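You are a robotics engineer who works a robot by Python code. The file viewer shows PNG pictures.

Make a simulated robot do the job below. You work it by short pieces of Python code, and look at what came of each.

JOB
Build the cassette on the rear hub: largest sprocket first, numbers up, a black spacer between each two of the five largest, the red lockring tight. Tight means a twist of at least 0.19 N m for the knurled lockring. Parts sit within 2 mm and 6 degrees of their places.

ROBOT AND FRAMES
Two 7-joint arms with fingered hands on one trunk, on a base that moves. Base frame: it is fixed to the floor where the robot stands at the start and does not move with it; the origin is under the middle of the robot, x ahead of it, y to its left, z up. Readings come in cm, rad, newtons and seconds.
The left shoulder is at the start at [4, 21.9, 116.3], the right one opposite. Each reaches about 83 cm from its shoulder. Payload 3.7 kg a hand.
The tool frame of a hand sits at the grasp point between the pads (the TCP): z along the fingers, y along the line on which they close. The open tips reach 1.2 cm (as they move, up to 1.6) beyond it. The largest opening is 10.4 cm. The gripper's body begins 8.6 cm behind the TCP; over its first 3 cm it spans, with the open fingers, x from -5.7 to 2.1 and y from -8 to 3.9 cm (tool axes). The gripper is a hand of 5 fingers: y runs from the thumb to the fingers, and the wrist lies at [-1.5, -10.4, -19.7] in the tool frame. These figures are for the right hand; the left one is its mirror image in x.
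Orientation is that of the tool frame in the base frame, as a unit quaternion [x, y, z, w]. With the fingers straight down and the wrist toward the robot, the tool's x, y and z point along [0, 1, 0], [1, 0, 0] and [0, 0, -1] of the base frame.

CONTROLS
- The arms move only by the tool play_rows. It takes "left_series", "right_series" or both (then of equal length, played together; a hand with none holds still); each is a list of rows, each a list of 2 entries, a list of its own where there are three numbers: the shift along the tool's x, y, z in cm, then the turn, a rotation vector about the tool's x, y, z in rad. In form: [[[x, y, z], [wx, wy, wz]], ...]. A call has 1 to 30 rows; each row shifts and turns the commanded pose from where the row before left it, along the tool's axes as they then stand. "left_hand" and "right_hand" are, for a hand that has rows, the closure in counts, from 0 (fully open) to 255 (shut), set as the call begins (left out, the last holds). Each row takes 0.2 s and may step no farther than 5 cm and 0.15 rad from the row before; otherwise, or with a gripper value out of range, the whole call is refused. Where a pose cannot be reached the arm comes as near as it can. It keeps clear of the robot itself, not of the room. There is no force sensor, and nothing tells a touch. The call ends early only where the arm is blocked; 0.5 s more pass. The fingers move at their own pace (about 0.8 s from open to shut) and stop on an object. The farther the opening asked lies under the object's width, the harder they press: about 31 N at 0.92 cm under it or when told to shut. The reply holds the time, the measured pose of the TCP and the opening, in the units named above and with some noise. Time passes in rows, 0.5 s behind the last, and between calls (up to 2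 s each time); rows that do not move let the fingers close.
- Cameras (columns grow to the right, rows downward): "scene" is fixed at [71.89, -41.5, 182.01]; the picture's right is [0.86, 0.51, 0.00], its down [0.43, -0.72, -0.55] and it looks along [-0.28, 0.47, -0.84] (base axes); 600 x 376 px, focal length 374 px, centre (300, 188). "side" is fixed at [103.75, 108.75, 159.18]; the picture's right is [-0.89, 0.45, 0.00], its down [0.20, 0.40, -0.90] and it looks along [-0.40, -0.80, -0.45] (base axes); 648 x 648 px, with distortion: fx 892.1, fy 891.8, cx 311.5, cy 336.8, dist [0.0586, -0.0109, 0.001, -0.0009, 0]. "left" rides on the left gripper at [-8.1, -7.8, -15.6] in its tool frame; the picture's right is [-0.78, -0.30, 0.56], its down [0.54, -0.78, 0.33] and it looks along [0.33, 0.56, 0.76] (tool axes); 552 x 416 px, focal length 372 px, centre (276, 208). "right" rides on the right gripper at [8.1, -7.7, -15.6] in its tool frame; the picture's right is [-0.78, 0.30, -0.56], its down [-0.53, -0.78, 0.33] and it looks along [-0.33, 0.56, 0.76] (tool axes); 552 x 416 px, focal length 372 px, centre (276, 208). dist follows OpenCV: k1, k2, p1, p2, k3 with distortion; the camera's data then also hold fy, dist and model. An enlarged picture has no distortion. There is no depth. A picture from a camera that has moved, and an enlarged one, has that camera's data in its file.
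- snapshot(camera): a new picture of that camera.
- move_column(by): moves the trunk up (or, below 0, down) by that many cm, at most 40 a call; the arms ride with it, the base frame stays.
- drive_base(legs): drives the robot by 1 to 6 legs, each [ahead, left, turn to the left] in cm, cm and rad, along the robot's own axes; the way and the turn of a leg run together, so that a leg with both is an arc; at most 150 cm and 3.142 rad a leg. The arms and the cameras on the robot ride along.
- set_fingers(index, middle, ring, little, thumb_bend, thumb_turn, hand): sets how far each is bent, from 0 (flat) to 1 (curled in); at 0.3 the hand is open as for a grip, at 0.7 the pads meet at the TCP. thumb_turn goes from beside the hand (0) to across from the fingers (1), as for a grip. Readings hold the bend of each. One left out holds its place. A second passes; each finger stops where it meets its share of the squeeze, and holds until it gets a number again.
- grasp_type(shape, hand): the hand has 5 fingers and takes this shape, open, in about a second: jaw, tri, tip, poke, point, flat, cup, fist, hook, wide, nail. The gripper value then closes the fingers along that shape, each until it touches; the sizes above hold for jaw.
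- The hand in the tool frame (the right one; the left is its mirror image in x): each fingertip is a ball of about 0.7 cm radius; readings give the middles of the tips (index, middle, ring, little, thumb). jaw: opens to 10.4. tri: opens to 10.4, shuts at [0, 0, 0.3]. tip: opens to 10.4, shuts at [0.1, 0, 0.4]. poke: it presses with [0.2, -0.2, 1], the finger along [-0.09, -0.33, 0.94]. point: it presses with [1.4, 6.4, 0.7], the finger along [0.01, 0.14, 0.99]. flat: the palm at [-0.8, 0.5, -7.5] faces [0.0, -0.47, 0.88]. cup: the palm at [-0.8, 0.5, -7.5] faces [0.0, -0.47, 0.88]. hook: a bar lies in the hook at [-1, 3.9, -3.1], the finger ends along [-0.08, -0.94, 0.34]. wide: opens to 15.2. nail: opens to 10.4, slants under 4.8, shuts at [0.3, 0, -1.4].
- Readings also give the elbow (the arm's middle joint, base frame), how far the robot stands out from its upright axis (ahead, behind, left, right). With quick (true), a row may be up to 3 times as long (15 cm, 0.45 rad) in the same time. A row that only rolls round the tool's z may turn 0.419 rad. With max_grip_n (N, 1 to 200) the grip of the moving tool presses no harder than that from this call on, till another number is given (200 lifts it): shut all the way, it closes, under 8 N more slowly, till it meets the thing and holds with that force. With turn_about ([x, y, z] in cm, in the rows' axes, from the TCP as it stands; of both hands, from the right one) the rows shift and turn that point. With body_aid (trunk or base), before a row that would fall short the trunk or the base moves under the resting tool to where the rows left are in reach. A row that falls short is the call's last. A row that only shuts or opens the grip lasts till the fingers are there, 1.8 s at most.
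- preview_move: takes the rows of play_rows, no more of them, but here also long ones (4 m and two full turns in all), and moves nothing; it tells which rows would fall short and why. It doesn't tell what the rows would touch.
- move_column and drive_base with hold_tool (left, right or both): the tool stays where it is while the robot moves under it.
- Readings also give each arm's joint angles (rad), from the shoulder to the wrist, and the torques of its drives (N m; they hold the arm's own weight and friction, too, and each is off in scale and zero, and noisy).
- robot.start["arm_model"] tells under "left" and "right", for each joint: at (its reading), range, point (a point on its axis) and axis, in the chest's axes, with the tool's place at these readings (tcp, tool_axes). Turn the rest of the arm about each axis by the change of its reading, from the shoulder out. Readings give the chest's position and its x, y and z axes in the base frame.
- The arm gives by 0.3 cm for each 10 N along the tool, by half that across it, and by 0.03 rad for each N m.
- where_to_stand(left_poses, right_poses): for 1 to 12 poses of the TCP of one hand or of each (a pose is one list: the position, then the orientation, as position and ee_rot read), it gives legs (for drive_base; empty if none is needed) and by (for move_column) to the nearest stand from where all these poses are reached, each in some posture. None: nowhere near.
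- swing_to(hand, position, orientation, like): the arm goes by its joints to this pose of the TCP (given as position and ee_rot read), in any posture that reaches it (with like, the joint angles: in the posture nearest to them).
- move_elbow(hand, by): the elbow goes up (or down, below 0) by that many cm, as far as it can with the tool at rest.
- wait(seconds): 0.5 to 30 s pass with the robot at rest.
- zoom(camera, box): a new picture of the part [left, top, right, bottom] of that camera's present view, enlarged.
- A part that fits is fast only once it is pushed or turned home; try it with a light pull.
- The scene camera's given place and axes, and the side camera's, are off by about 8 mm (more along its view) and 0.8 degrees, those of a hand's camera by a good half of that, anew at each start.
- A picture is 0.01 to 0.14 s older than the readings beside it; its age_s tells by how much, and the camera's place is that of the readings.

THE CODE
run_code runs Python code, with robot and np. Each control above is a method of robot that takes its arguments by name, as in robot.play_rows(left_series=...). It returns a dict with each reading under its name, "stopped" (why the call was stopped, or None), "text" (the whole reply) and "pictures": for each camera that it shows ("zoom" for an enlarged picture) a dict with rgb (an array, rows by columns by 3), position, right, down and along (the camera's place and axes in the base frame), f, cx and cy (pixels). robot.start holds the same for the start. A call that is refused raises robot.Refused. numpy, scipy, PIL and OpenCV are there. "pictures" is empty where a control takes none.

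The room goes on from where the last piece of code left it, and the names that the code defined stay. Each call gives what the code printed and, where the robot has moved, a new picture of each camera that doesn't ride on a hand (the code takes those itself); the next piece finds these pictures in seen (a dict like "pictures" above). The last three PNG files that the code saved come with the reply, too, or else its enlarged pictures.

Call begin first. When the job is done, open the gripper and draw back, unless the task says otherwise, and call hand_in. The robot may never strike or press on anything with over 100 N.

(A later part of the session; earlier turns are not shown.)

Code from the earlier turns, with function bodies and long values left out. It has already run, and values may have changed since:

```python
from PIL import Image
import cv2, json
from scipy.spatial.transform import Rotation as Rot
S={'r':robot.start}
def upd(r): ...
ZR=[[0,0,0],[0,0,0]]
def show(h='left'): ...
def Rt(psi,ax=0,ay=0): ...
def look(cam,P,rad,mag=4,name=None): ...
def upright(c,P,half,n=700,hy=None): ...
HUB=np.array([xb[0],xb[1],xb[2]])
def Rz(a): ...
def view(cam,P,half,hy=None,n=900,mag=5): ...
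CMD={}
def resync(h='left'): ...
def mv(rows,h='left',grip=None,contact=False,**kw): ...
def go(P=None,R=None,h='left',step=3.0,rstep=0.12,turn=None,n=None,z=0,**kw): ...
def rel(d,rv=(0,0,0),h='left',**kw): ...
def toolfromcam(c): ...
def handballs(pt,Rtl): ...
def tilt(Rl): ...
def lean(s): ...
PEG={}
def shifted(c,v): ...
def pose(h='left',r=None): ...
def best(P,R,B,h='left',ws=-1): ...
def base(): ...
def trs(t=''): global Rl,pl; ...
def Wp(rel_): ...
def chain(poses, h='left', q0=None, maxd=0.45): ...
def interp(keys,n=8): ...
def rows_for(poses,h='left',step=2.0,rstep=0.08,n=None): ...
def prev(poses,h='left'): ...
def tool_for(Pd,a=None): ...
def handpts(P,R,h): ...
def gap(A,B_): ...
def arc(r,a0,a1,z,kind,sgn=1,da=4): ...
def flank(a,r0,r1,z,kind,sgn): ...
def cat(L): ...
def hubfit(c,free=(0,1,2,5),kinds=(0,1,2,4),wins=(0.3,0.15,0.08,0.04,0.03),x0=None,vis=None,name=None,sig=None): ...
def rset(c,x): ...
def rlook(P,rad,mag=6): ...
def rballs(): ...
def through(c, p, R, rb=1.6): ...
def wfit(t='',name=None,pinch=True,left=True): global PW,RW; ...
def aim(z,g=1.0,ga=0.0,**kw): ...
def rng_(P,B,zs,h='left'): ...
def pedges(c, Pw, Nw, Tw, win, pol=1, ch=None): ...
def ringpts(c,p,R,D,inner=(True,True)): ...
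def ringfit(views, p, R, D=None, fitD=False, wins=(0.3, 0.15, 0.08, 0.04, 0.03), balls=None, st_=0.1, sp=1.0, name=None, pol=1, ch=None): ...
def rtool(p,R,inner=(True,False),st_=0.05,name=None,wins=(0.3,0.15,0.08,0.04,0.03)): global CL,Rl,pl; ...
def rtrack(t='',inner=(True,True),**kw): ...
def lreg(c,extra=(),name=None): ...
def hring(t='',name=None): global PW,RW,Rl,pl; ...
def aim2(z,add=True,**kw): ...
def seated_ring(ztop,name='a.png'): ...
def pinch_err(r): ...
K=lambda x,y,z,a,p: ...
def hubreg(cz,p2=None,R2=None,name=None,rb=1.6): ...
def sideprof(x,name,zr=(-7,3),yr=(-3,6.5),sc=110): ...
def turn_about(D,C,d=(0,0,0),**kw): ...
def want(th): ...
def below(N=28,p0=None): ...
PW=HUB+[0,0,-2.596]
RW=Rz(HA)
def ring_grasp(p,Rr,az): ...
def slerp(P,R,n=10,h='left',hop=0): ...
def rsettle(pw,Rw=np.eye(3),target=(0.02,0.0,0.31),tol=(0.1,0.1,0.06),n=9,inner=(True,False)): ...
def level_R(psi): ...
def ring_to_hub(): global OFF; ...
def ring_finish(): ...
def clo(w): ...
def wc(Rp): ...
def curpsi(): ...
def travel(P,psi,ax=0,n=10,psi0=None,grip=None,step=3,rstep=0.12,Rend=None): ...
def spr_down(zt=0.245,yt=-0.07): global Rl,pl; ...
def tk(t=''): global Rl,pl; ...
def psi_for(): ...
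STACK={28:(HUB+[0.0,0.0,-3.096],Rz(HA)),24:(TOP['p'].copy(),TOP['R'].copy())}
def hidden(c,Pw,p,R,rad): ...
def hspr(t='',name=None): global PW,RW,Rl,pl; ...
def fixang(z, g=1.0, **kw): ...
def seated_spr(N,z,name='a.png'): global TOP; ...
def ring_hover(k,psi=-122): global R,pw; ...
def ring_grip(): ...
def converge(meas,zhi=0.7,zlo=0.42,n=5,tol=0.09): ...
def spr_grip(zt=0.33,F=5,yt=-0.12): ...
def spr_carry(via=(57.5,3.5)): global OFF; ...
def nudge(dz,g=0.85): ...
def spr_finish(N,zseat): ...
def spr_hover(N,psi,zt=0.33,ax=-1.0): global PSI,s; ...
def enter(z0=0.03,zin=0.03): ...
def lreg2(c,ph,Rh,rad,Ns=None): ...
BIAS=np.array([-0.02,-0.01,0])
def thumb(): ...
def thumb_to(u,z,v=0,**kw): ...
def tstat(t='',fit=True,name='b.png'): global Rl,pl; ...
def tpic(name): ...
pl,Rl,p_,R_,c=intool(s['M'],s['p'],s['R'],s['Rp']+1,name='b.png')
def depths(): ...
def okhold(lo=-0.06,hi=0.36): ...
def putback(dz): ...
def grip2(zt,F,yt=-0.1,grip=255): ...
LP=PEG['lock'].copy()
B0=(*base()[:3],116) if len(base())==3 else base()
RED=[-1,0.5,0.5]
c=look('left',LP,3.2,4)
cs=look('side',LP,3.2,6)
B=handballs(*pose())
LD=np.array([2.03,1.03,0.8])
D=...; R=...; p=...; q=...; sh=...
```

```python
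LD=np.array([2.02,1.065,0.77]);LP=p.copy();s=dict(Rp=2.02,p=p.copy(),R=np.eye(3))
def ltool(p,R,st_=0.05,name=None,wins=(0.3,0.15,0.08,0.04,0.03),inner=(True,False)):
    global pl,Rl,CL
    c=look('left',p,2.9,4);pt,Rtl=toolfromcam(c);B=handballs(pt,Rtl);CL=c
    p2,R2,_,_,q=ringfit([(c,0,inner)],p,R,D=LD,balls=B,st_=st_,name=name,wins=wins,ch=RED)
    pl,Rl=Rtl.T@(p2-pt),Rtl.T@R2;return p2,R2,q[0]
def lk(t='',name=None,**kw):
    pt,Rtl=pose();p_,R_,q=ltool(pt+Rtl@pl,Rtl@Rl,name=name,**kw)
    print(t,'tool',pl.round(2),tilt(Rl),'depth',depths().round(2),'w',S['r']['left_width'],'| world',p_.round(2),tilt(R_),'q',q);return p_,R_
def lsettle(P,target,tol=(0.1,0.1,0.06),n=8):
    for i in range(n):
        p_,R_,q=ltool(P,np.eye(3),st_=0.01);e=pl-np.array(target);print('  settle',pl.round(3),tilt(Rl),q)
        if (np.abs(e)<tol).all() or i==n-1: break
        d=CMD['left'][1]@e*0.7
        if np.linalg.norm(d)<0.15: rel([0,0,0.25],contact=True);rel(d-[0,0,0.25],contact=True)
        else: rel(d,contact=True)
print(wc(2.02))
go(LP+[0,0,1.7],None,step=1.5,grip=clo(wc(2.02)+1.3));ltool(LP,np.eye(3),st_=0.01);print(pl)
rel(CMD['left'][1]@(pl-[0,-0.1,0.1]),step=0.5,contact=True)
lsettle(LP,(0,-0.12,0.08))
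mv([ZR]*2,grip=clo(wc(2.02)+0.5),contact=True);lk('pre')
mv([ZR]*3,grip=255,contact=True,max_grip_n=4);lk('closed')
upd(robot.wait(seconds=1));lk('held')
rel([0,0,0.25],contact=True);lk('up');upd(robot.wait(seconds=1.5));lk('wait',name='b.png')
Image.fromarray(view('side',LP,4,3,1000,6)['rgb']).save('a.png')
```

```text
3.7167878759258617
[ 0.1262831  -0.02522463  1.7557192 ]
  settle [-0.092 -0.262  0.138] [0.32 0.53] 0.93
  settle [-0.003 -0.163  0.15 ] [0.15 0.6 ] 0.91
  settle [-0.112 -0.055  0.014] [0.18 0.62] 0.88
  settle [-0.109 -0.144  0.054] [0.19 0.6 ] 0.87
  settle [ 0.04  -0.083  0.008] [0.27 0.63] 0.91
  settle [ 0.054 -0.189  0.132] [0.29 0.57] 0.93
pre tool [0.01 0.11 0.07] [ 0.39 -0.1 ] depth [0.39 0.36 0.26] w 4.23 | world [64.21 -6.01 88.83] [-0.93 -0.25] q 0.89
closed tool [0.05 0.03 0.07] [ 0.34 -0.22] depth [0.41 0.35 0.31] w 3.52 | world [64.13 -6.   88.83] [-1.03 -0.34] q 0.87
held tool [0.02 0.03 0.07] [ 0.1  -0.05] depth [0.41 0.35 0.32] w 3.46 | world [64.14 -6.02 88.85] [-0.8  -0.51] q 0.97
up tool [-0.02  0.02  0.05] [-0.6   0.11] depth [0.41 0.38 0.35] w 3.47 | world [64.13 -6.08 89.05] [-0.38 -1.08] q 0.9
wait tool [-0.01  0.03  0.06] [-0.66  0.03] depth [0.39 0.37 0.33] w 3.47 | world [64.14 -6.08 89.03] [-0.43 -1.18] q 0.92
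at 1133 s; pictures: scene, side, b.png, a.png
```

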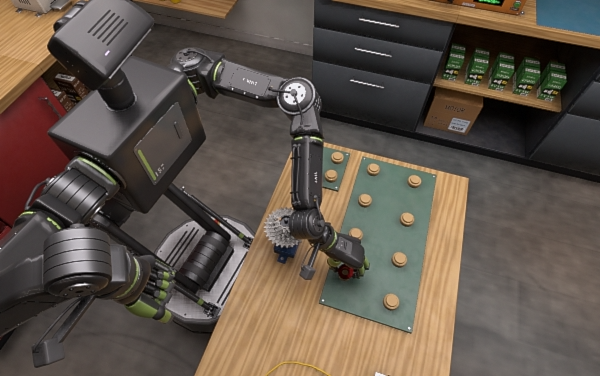

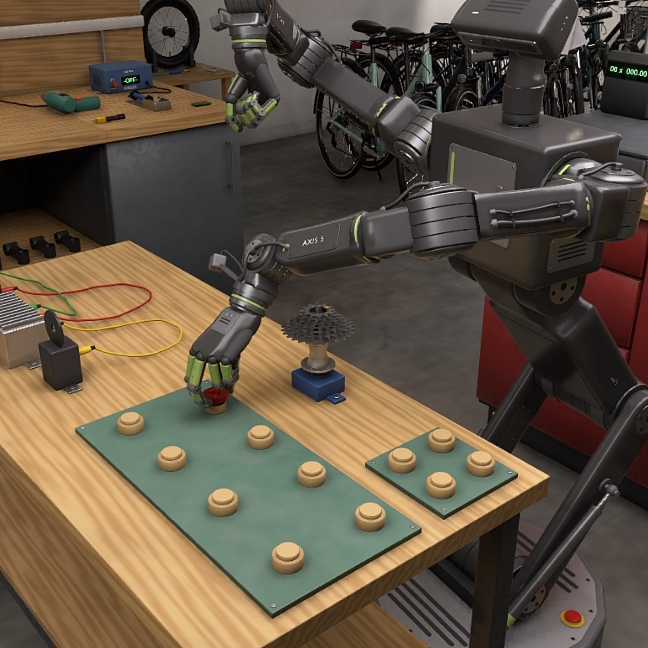

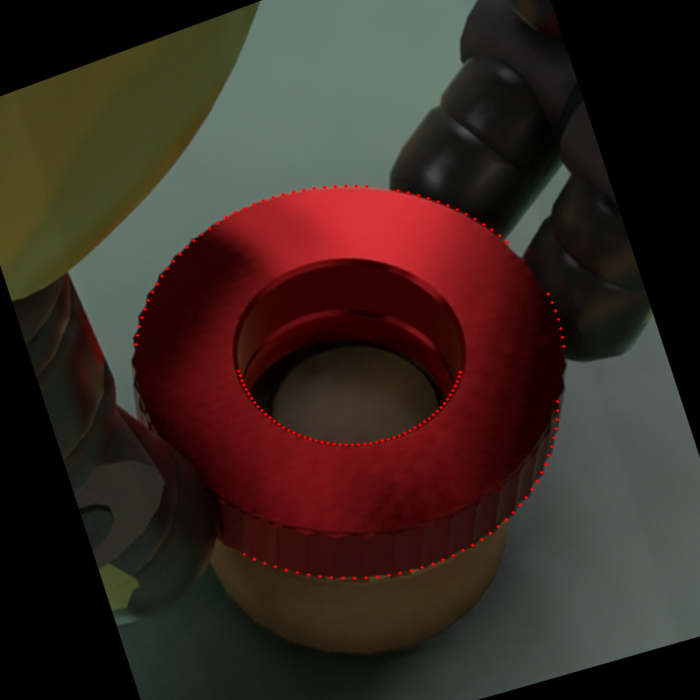

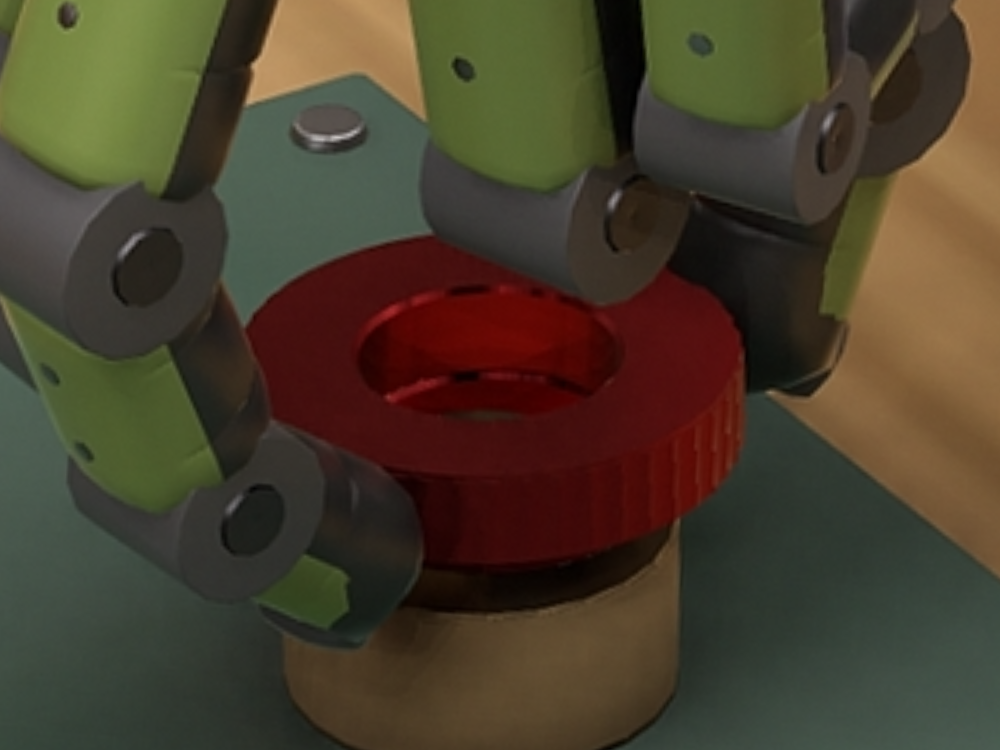

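```python
def hlock(t='',name=None,inner=(True,False)):
    global PW,RW,pl,Rl
    pt,Rtl=pose();p_=pt+Rtl@pl
    c=look('left',(p_+STACK[28][0])/2,7.2,4);pt,Rtl=toolfromcam(c);B=handballs(pt,Rtl)
    p1,R1,_,_,q1=ringfit([(c,0,inner)],pt+Rtl@pl,Rtl@Rl,D=LD,balls=B,st_=0.05,sp=0.3,wins=(0.25,0.15,0.08,0.05,0.03),ch=RED);pl,Rl=Rtl.T@(p1-pt),Rtl.T@R1
    o=lreg2(c,p1-[0,0,0.4],R1,2.4);w=np.array([x[1]**3*x[2] for x in o]);v=(np.array([x[0] for x in o])*w[:,None]).sum(0)/w.sum()
    cs=look('side',p1+v,3.2,6);B=[(x+v,r) for x,r in B]
    p2,R2,_,sh,q2=ringfit([(shifted(c,v),0.03,inner),(cs,0,inner)],p1+v,R1,D=LD,balls=B,st_=0.03,sp=0.3,wins=(0.15,0.08,0.05,0.03),name=name,ch=RED)
    PW,RW=p2,R2
    print(t,'tool',pl.round(2),tilt(Rl),depths().round(2),'| L',(p1+v-HUB).round(2),'q',q1,'| REL',(p2-HUB).round(3),tilt(R2),q2,sh[0].round(2),'w',S['r']['left_width'],[(x[0].round(2).tolist(),round(x[1],2)) for x in o],'psi %.1f'%curpsi())
rel([0,0,2.5],step=0.8);lk('lift')
p0=CMD['left'][0];go([p0[0],p0[1],104.5],None,step=2)
travel([HUB[0],HUB[1],104.5],45,Rend=level_R(45),step=2);lk('over');show()
R=level_R(45);go(HUB+[0,0,2.4]-R@pl,R,step=0.8);OFF=[];hlock('2.4','a.png')
```

```text
lift tool [0.01 0.04 0.1 ] [-0.97 -0.26] depth [0.37 0.35 0.29] w 3.47 | world [64.16 -6.04 91.66] [-0.5  -1.57] q 0.94
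over tool [0.   0.04 0.11] [-1.05 -0.22] depth [0.35 0.34 0.28] w 3.47 | world [ 46.42  -6.13 104.26] [ 0.07 -0.13] q 0.85
left p [ 46.15  -6.17 104.5 ] yaw 45.18 z [ 0.0125 -0.0117 -0.9999] w 3.47 q [ 2.07  0.11 -1.8   1.84  1.54 -1.74  2.34] elb [ 34.  16. 131.]
2.4 tool [-0.03  0.01  0.04] [-0.51  0.14] [0.42 0.39 0.36] | L [0.18 0.09 2.38] q [0.9] | REL [0.183 0.046 2.459] [0.19 1.11] [0.87, 1.0] [ 0.    0.   -0.01] w 3.47 [([-0.03, -0.01, 0.16], 0.97), ([-0.03, 0.05, 0.07], 0.9), ([-0.03, 0.04, 0.05], 0.95)] psi 45.0
at 1139 s; pictures: scene, side, a.png
```

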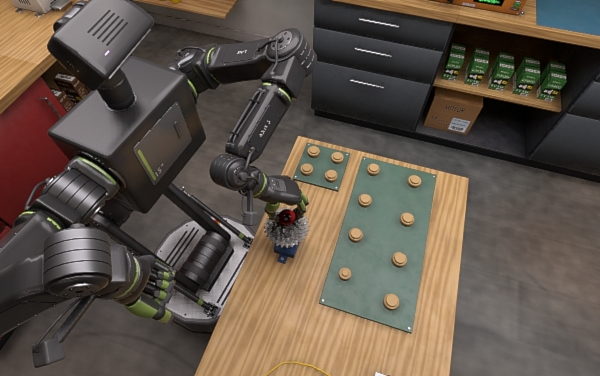

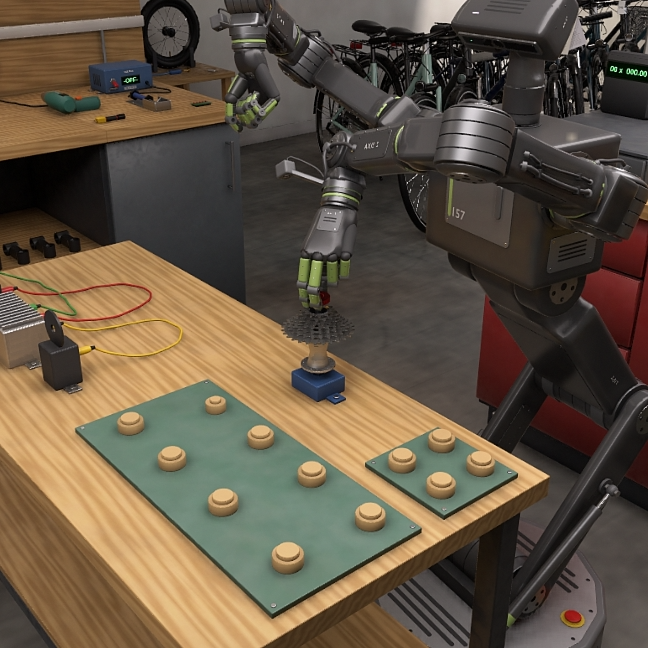

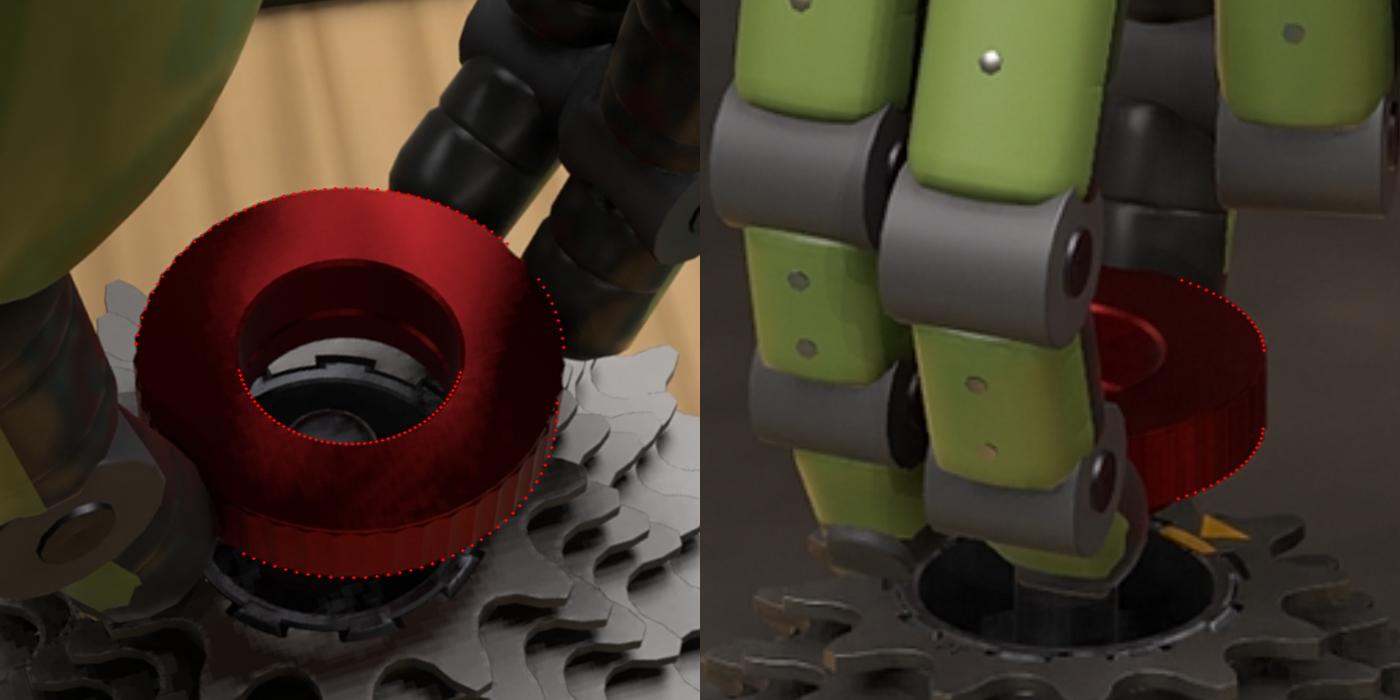

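```python
p0,R0=CMD['left'][:2]
r=prev([(HUB+[0,0,1.1],Rt(a)) for a in range(45,-151,-15)])
def lfix(z,g=1.0,**kw):
    n=RW[:,2];ax=np.cross(n,[0,0,1])*g;D=Rot.from_rotvec(ax).as_matrix();p0,R0=CMD['left'][:2]
    OFF.append(PW-p0);m=np.mean(OFF[-5:],0);return go(HUB+BIAS+[0,0,z]-m,D@R0,contact=True,**kw)
lfix(1.9,0.5);hlock('1.9')
aim2(1.5,step=0.3);hlock('1.5','a.png')
```

```text
every row is in reach
left fingertips at the last pose, as now bent (base frame): [[43.6, -6.7, 100.2], [44.5, -8.2, 100.2], [47.9, -8.1, 106.9], [48.7, -9.0, 107.4], [48.4, -4.9, 100.3]]
1.9 tool [-0.04  0.01  0.02] [-0.33  0.4 ] [0.43 0.39 0.38] | L [-0.09 -0.    1.94] q [0.88] | REL [-0.088 -0.04   2.002] [0.14 1.32] [0.84, 0.89] [ 0.    0.   -0.01] w 3.47 [([0.15, 0.04, 0.14], 0.94), ([0.15, 0.1, 0.05], 0.91), ([0.14, 0.09, 0.03], 0.92)] psi 45.0
1.5 tool [-0.05  0.    0.01] [-0.35  0.39] [0.44 0.4  0.39] | L [-0.06 -0.01  1.5 ] q [0.88] | REL [-0.064 -0.049  1.563] [0.28 1.3 ] [0.83, 1.0] [ 0.    0.   -0.01] w 3.47 [([0.12, -0.1, 0.08], 0.96), ([0.12, -0.03, -0.04], 0.89), ([0.12, -0.05, -0.01], 0.93)] psi 45.0
at 1141 s; pictures: scene, side, a.png
```

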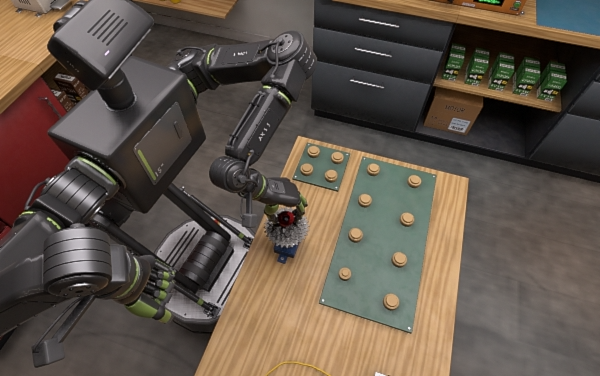

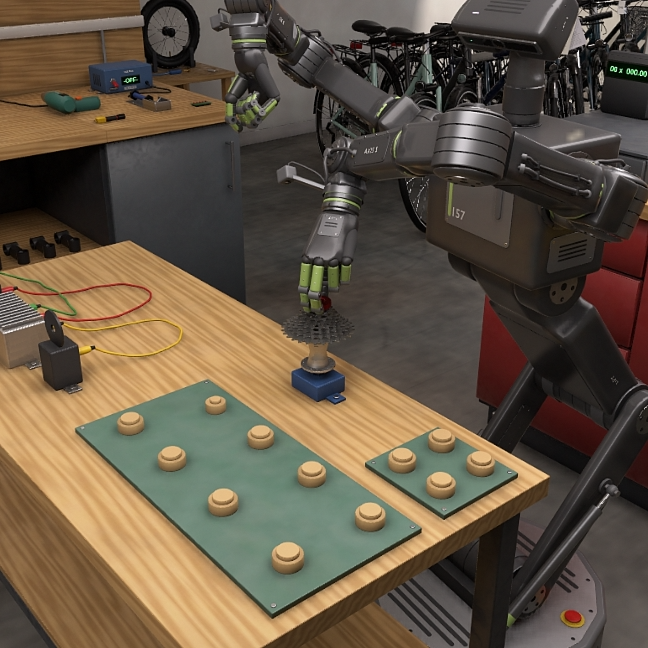

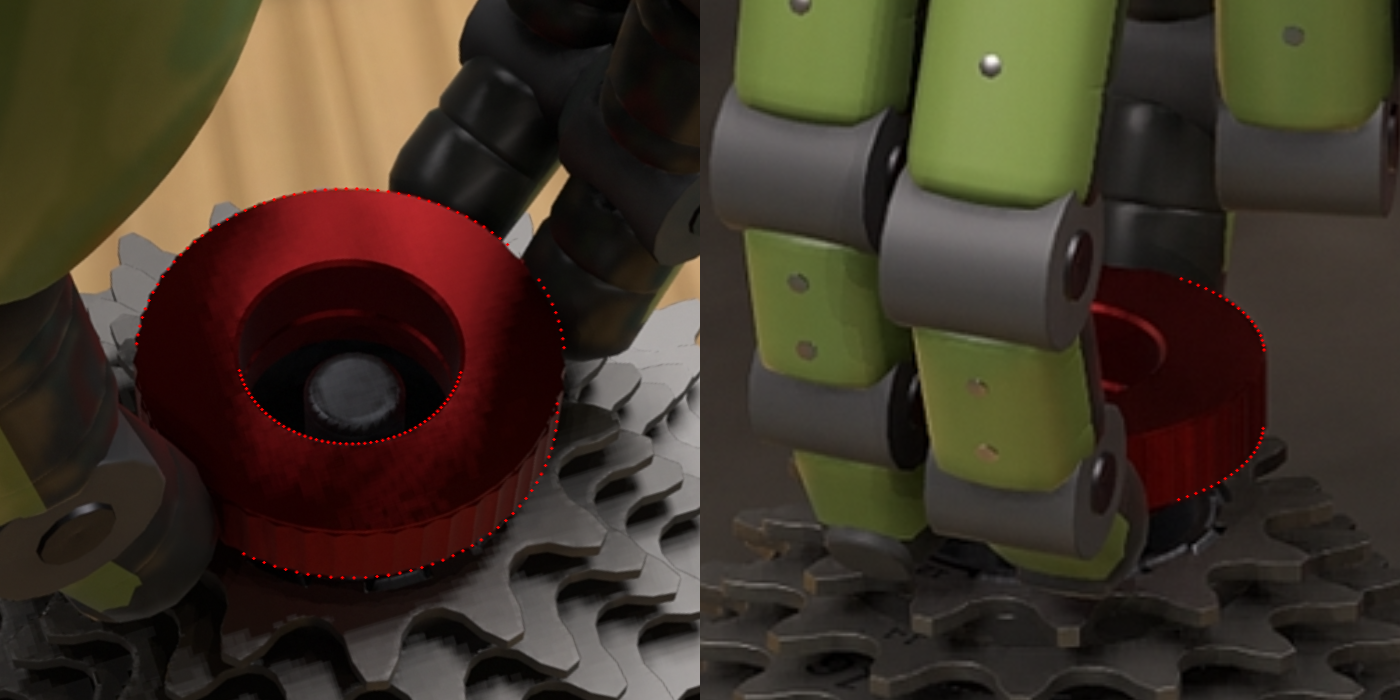

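```python
lfix(1.3,0.6,step=0.15);hlock('1.3')
z0=pl[2]
for i in range(3):
    nudge(-0.14,0.8);hlock('n%d'%i,'a.png')
    if pl[2]<z0-0.08 or np.abs(tilt(RW)).max()>3: break
```

```text
1.3 tool [ 0.01 -0.04  0.03] [0.29 0.08] [0.44 0.38 0.36] | L [-0.02  0.02  1.2 ] q [0.88] | REL [-0.019 -0.019  1.255] [-0.68  0.37] [0.85, 0.87] [ 0.    0.   -0.01] w 3.42 [([0.15, -0.01, 0.11], 0.95), ([0.15, 0.06, 0.01], 0.9), ([0.15, 0.04, 0.02], 0.92)] psi 45.0
n0 tool [-0.01 -0.03  0.04] [ 0.05 -0.  ] [0.43 0.38 0.35] | L [-0.02  0.03  1.18] q [0.85] | REL [-0.018 -0.018  1.25 ] [-0.5   0.29] [0.84, 0.89] [ 0.    0.   -0.01] w 3.42 [([0.14, -0.0, 0.15], 0.98), ([0.14, 0.07, 0.05], 0.93), ([0.14, 0.05, 0.04], 0.9)] psi 45.0
n1 tool [ 0.04  0.02 -0.06] [ 0.43 -0.11] [0.6  0.4  0.34] | L [-0.01  0.    1.24] q [0.88] | REL [-0.01  -0.006  1.259] [-0.63  0.28] [0.87, 0.95] [ 0.01 -0.   -0.  ] w 3.25 [([0.12, 0.16, 0.16], 0.89), ([0.12, 0.23, 0.08], 0.9), ([0.12, 0.21, 0.08], 0.86)] psi 45.0
at 1144 s; pictures: scene, side, a.png
```

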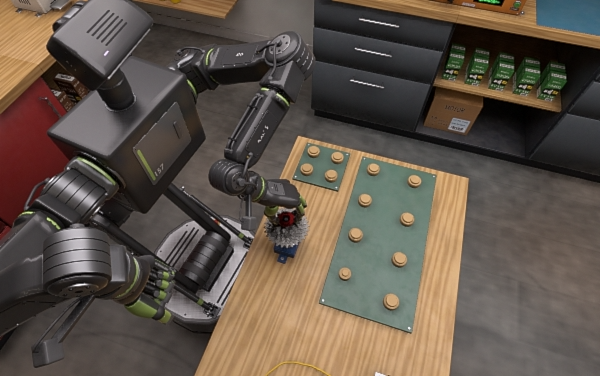

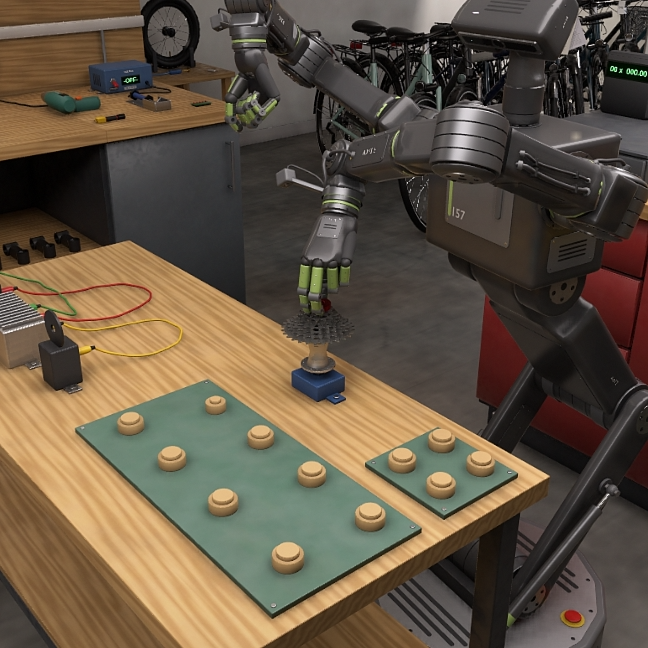

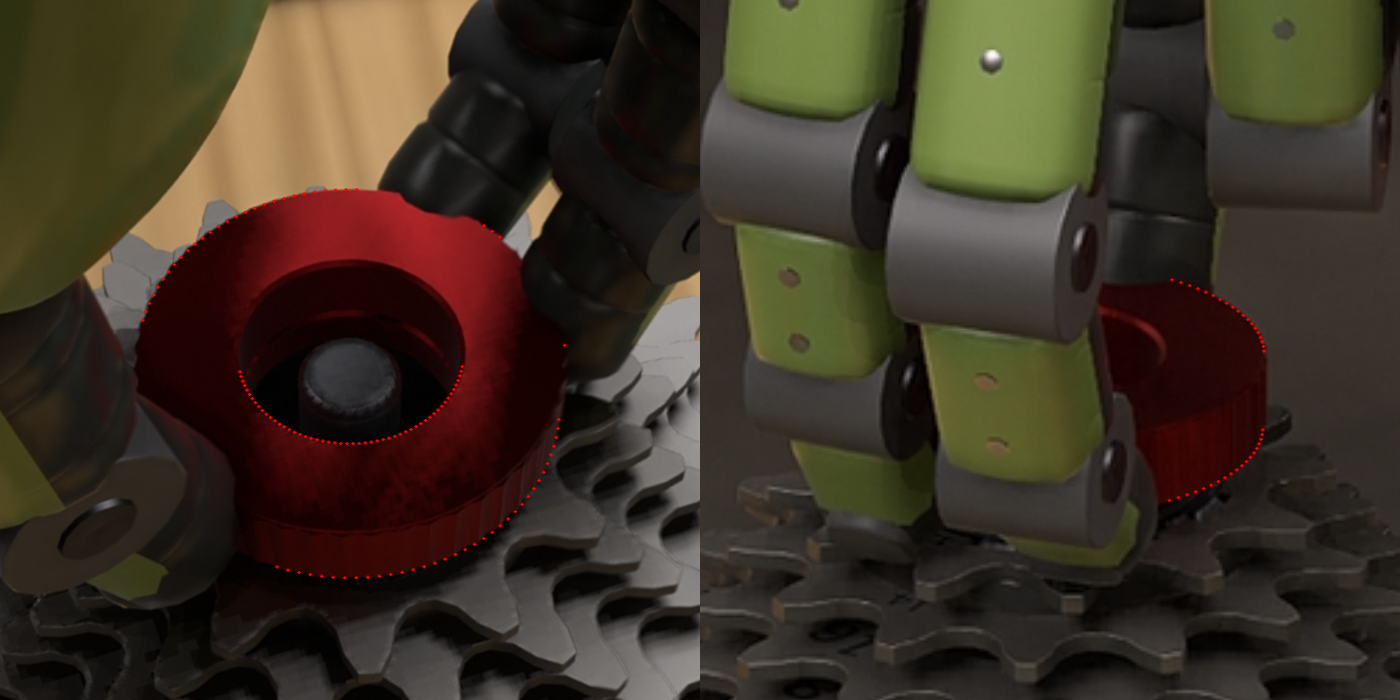

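```python
def lturn(da,dz=0,d=(0,0,0),rstep=0.15,C=None,**kw):
    p0,R0=CMD['left'][:2];pm,Rm=pose();C=p0+R0@np.array([0,-0.03,0.]) if C is None else C;n=int(np.ceil(abs(np.radians(da))/rstep))
    poses=[(C+Rz(da*t)@(p0-C)+(np.array(d)+[0,0,dz])*t,Rz(da*t)@R0) for t in np.arange(1,n+1)/n]
    rows=[];p,R=p0,R0
    for P_,R_ in poses: rows.append([(R.T@(P_-p)).tolist(),Rot.from_matrix(R.T@R_).as_rotvec().tolist()]);p,R=P_,R_
    return mv(rows,contact=True,**kw)
lturn(-30,0,rstep=0.1);hlock('t1','a.png')
if np.abs(tilt(RW)).max()<3:
    lturn(-45,0,rstep=0.1);hlock('t2','b.png')
```

```text
t1 tool [-0.    0.13  0.06] [-0.12  0.25] [0.34 0.42 0.39] | L [0.01 0.04 1.17] q [0.8] | REL [-9.000e-03 -1.000e-03  1.235e+00] [-0.09  0.26] [0.79, 0.73] [-0.  0. -0.] w 2.93 [([-0.0, -0.11, 0.04], 0.82), ([0.04, -0.03, -0.08], 0.83), ([0.01, -0.06, -0.04], 0.81)] psi 15.0
t2 tool [ 0.1   0.08 -0.01] [0.2  0.54] [0.42 0.47 0.36] | L [-0.02 -0.01  1.22] q [0.95] | REL [-0.009 -0.012  1.214] [0.18 0.27] [0.92, 0.74] [-0.  0. -0.] w 3.0 [([-0.05, 0.02, 0.08], 0.94), ([-0.0, 0.06, -0.01], 0.95), ([-0.03, 0.05, 0.01], 0.95)] psi -30.0
at 1149 s; pictures: scene, side, a.png, b.png
```

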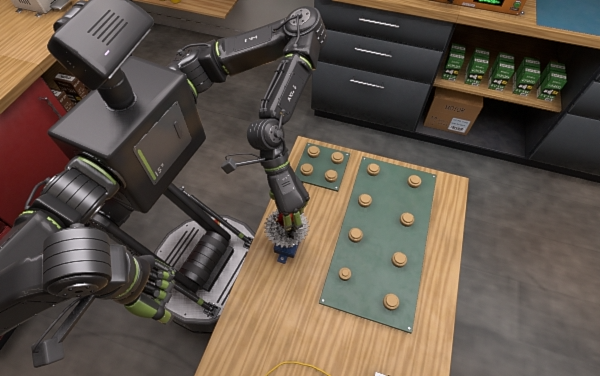

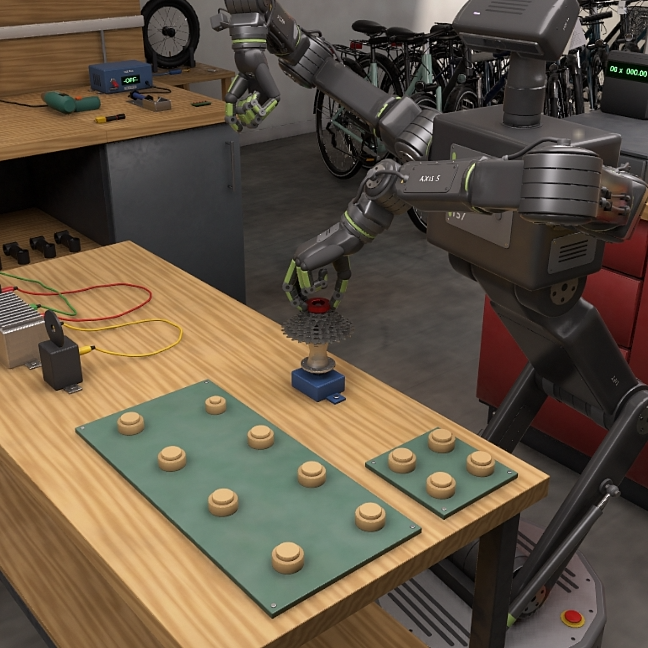

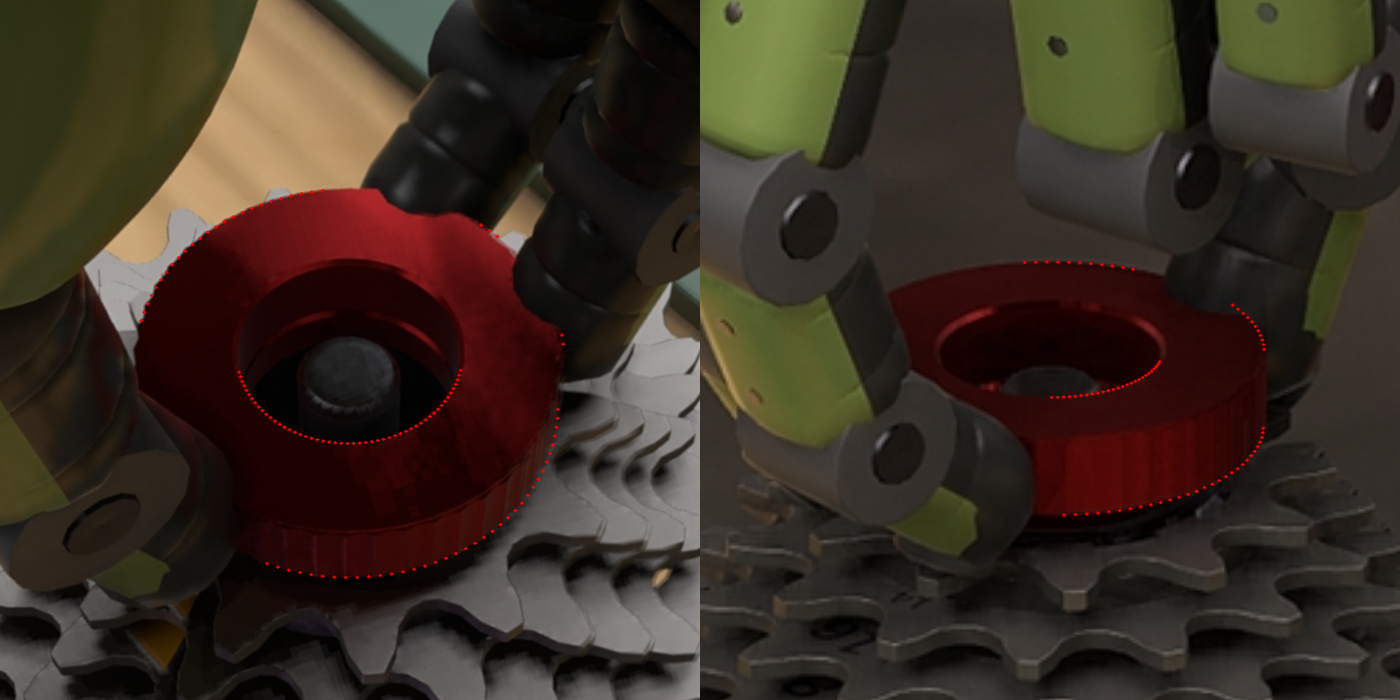

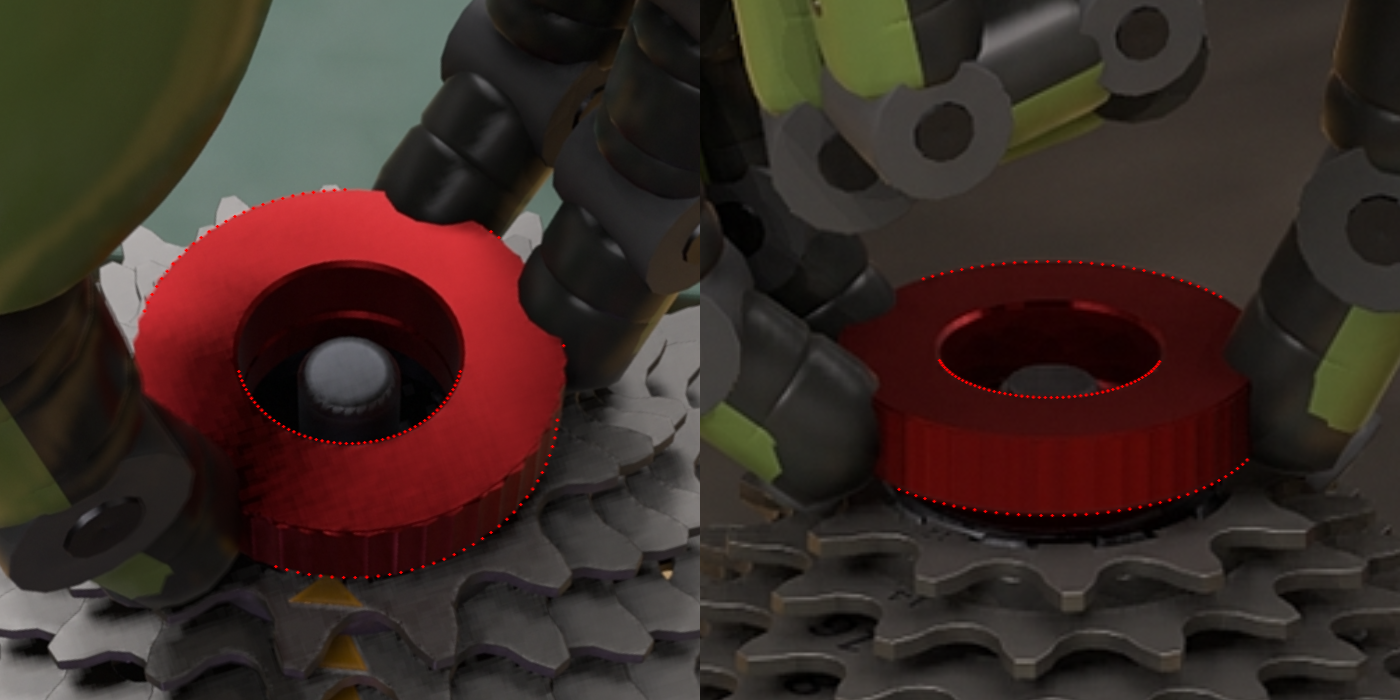

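```python
print(S['r']['text'][:1500])
lturn(-45,0,rstep=0.1);hlock('t3','a.png')
if S['r']['left_width']>2.8:
    lturn(-55,0,rstep=0.1);hlock('t4','b.png')
```

```text
clock: 1148.6
left_position: [46.01, -6.26, 100.7]
left_ee_rot: [0.865, 0.501, 0.002, 0.007]
left_width: 3.0
left_shape: tri
left_bend: [0.58, 0.58, 0.99, 1.0, 0.59, 1.0]
left_fingertips: [[-0.98, 2.18, 0.37], [1.09, 2.21, 0.43], [2.39, -0.59, -6.19], [3.51, -0.75, -6.77], [-0.01, -2.05, 0.29]]
left_joint angles: [1.983, 0.515, -1.868, 2.117, 1.218, -0.963, 1.168]
left_joint torques: [11.53, -0.17, 3.12, -1.19, -0.52, 0.01, 0.04]
left_elbow: [30.84, 28.38, 127.26]
right_position: [47.15, -37.95, 120.9]
right_ee_rot: [0.681, -0.631, 0.169, -0.331]
right_width: 0.02
right_shape: fist
right_bend: [1.0, 1.0, 1.0, 1.0, 0.86, 0.85]
right_fingertips: [[0.47, -0.44, -5.81], [-0.97, -0.71, -5.73], [-2.4, -0.97, -6.29], [-3.62, -1.0, -6.72], [2.0, 1.76, -1.85]]
right_joint angles: [2.506, 1.124, -1.855, 1.749, -0.962, 1.854, 0.684]
right_joint torques: [7.2, -5.16, 2.63, -4.19, 0.11, -0.02, -0.06]
right_elbow: [22.67, -58.25, 128.12]
left joints allow a turn about the tool's z of: [3.665, -2.618]
trunk travel left (down, up): [-40.0, 7.1]
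robot x, y, heading: [4.28, -10.11, 0.095]
stands out: [47.8, 34.5, 42.6, 56.8]
chest position: [4.38, -10.28, 116.26]
chest axes: [[0.9955, 0.0952, -0.0009], [-0.0952, 0.9955, 0.0009], [0.001, -0.0008, 1.0]]
t3 tool [0.22 0.07 0.04] [-0.23  0.39] [0.32 0.43 0.26] | L [ 0.03 -0.04  1.14] q [0.9] | REL [-0.015 -0.02   1.198] [0.32 0.18] [0.84, 0.68] [ 0.    0.   -0.01] w 3.14 [([-0.02, 0.0, 0.17], 0.96), ([0.03, -0.01, 0.06], 0.95), ([0.01, -0.02, 0.08], 0.91)] psi -75.0
t4 tool [0.17 0.04 0.06] [-0.3   0.51] [0.3  0.39 0.25] | L [-0.03 -0.06  1.11] q [0.92] | REL [-0.027 -0.037  1.172] [0.31 0.07] [0.92, 0.72] [-0.    0.01 -0.01] w 3.06 [([-0.02, 0.0, 0.08], 0.95), ([-0.02, -0.02, -0.01], 0.95), ([-0.03, -0.03, -0.0], 0.95)] psi -130.0
at 1154 s; pictures: scene, side, a.png, b.png
```

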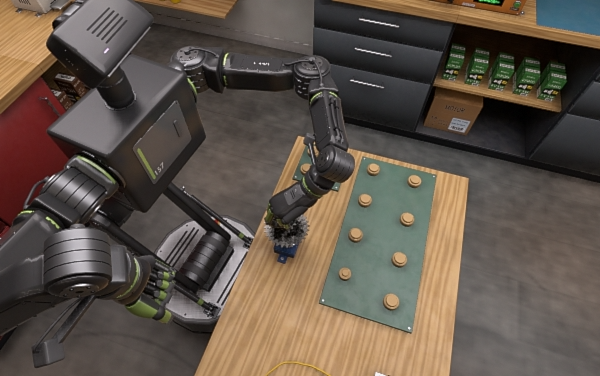

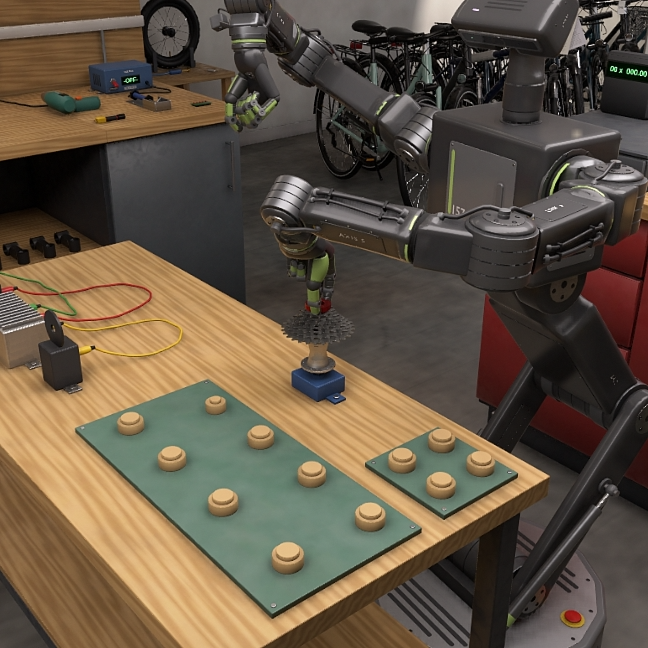

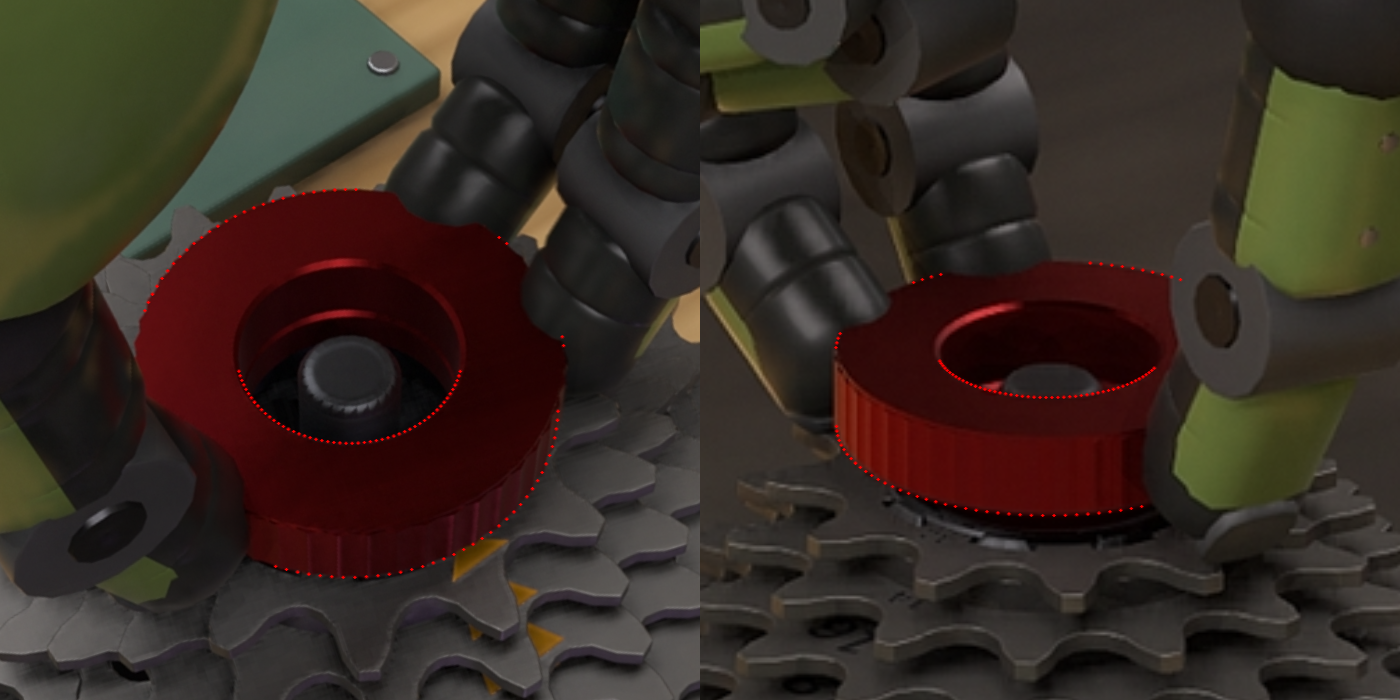

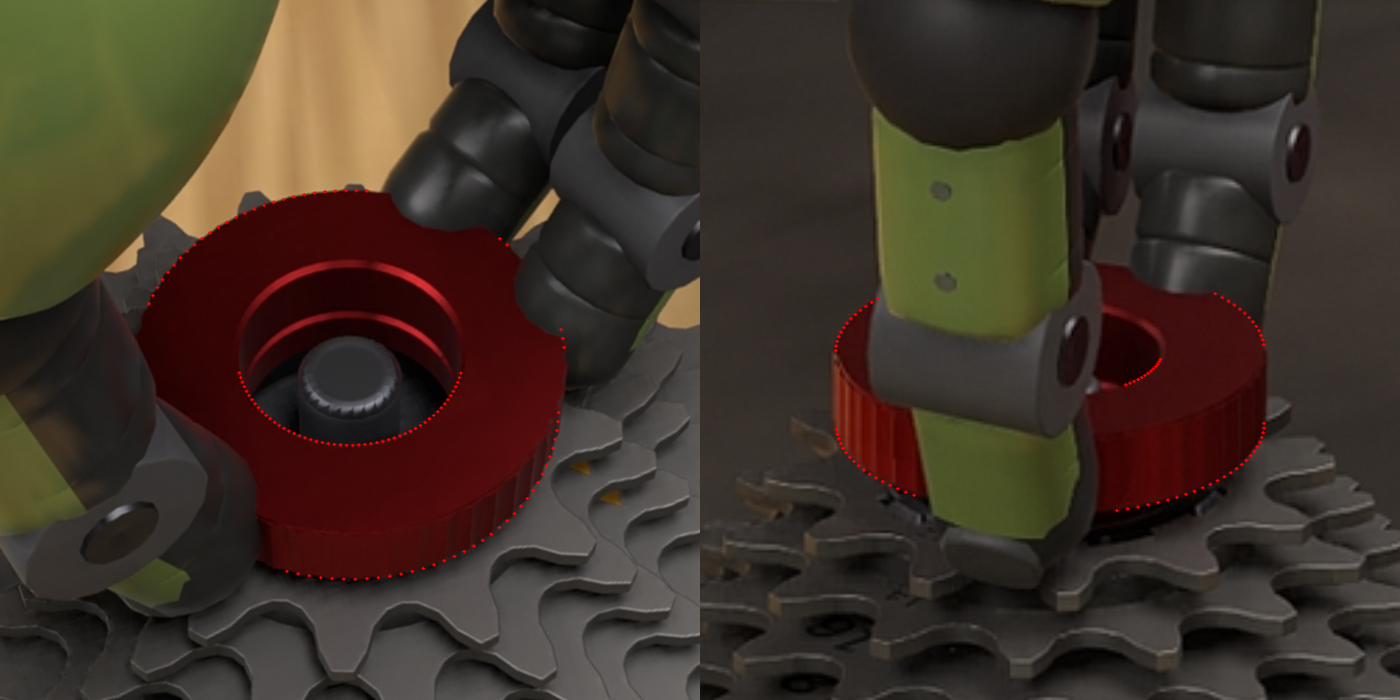

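```python
mv([ZR]*3,grip=clo(5.3),contact=True);hlock('open')
lturn(100,0,rstep=0.14);hlock('back','a.png')
Image.fromarray(upright(look('side',HUB,5,6),HUB,4.2,1200,2.6)['rgb']).save('b.png')
```

```text
open tool [ 0.21 -0.   -0.07] [-0.2   0.79] [0.53 0.33 0.48] | L [-0.02 -0.04  1.13] q [0.89] | REL [-0.018 -0.025  1.177] [ 0.63 -0.1 ] [0.88, 0.75] [-0.    0.01 -0.02] w 5.33 [([-0.02, -0.06, 0.03], 0.94), ([-0.01, -0.07, -0.07], 0.96), ([-0.03, -0.08, -0.05], 0.91)] psi -130.0
back tool [ 0.12 -0.08 -0.08] [-0.37  0.87] [0.53 0.34 0.5 ] | L [-0.01  0.    1.18] q [0.91] | REL [-0.009 -0.005  1.192] [0.18 0.18] [0.9, 0.83] [-0.01  0.01 -0.  ] w 5.33 [([0.02, -0.02, 0.01], 0.96), ([0.08, 0.02, -0.1], 0.92), ([0.05, 0.0, -0.08], 0.95)] psi -30.0
at 1159 s; pictures: scene, side, a.png, b.png
```

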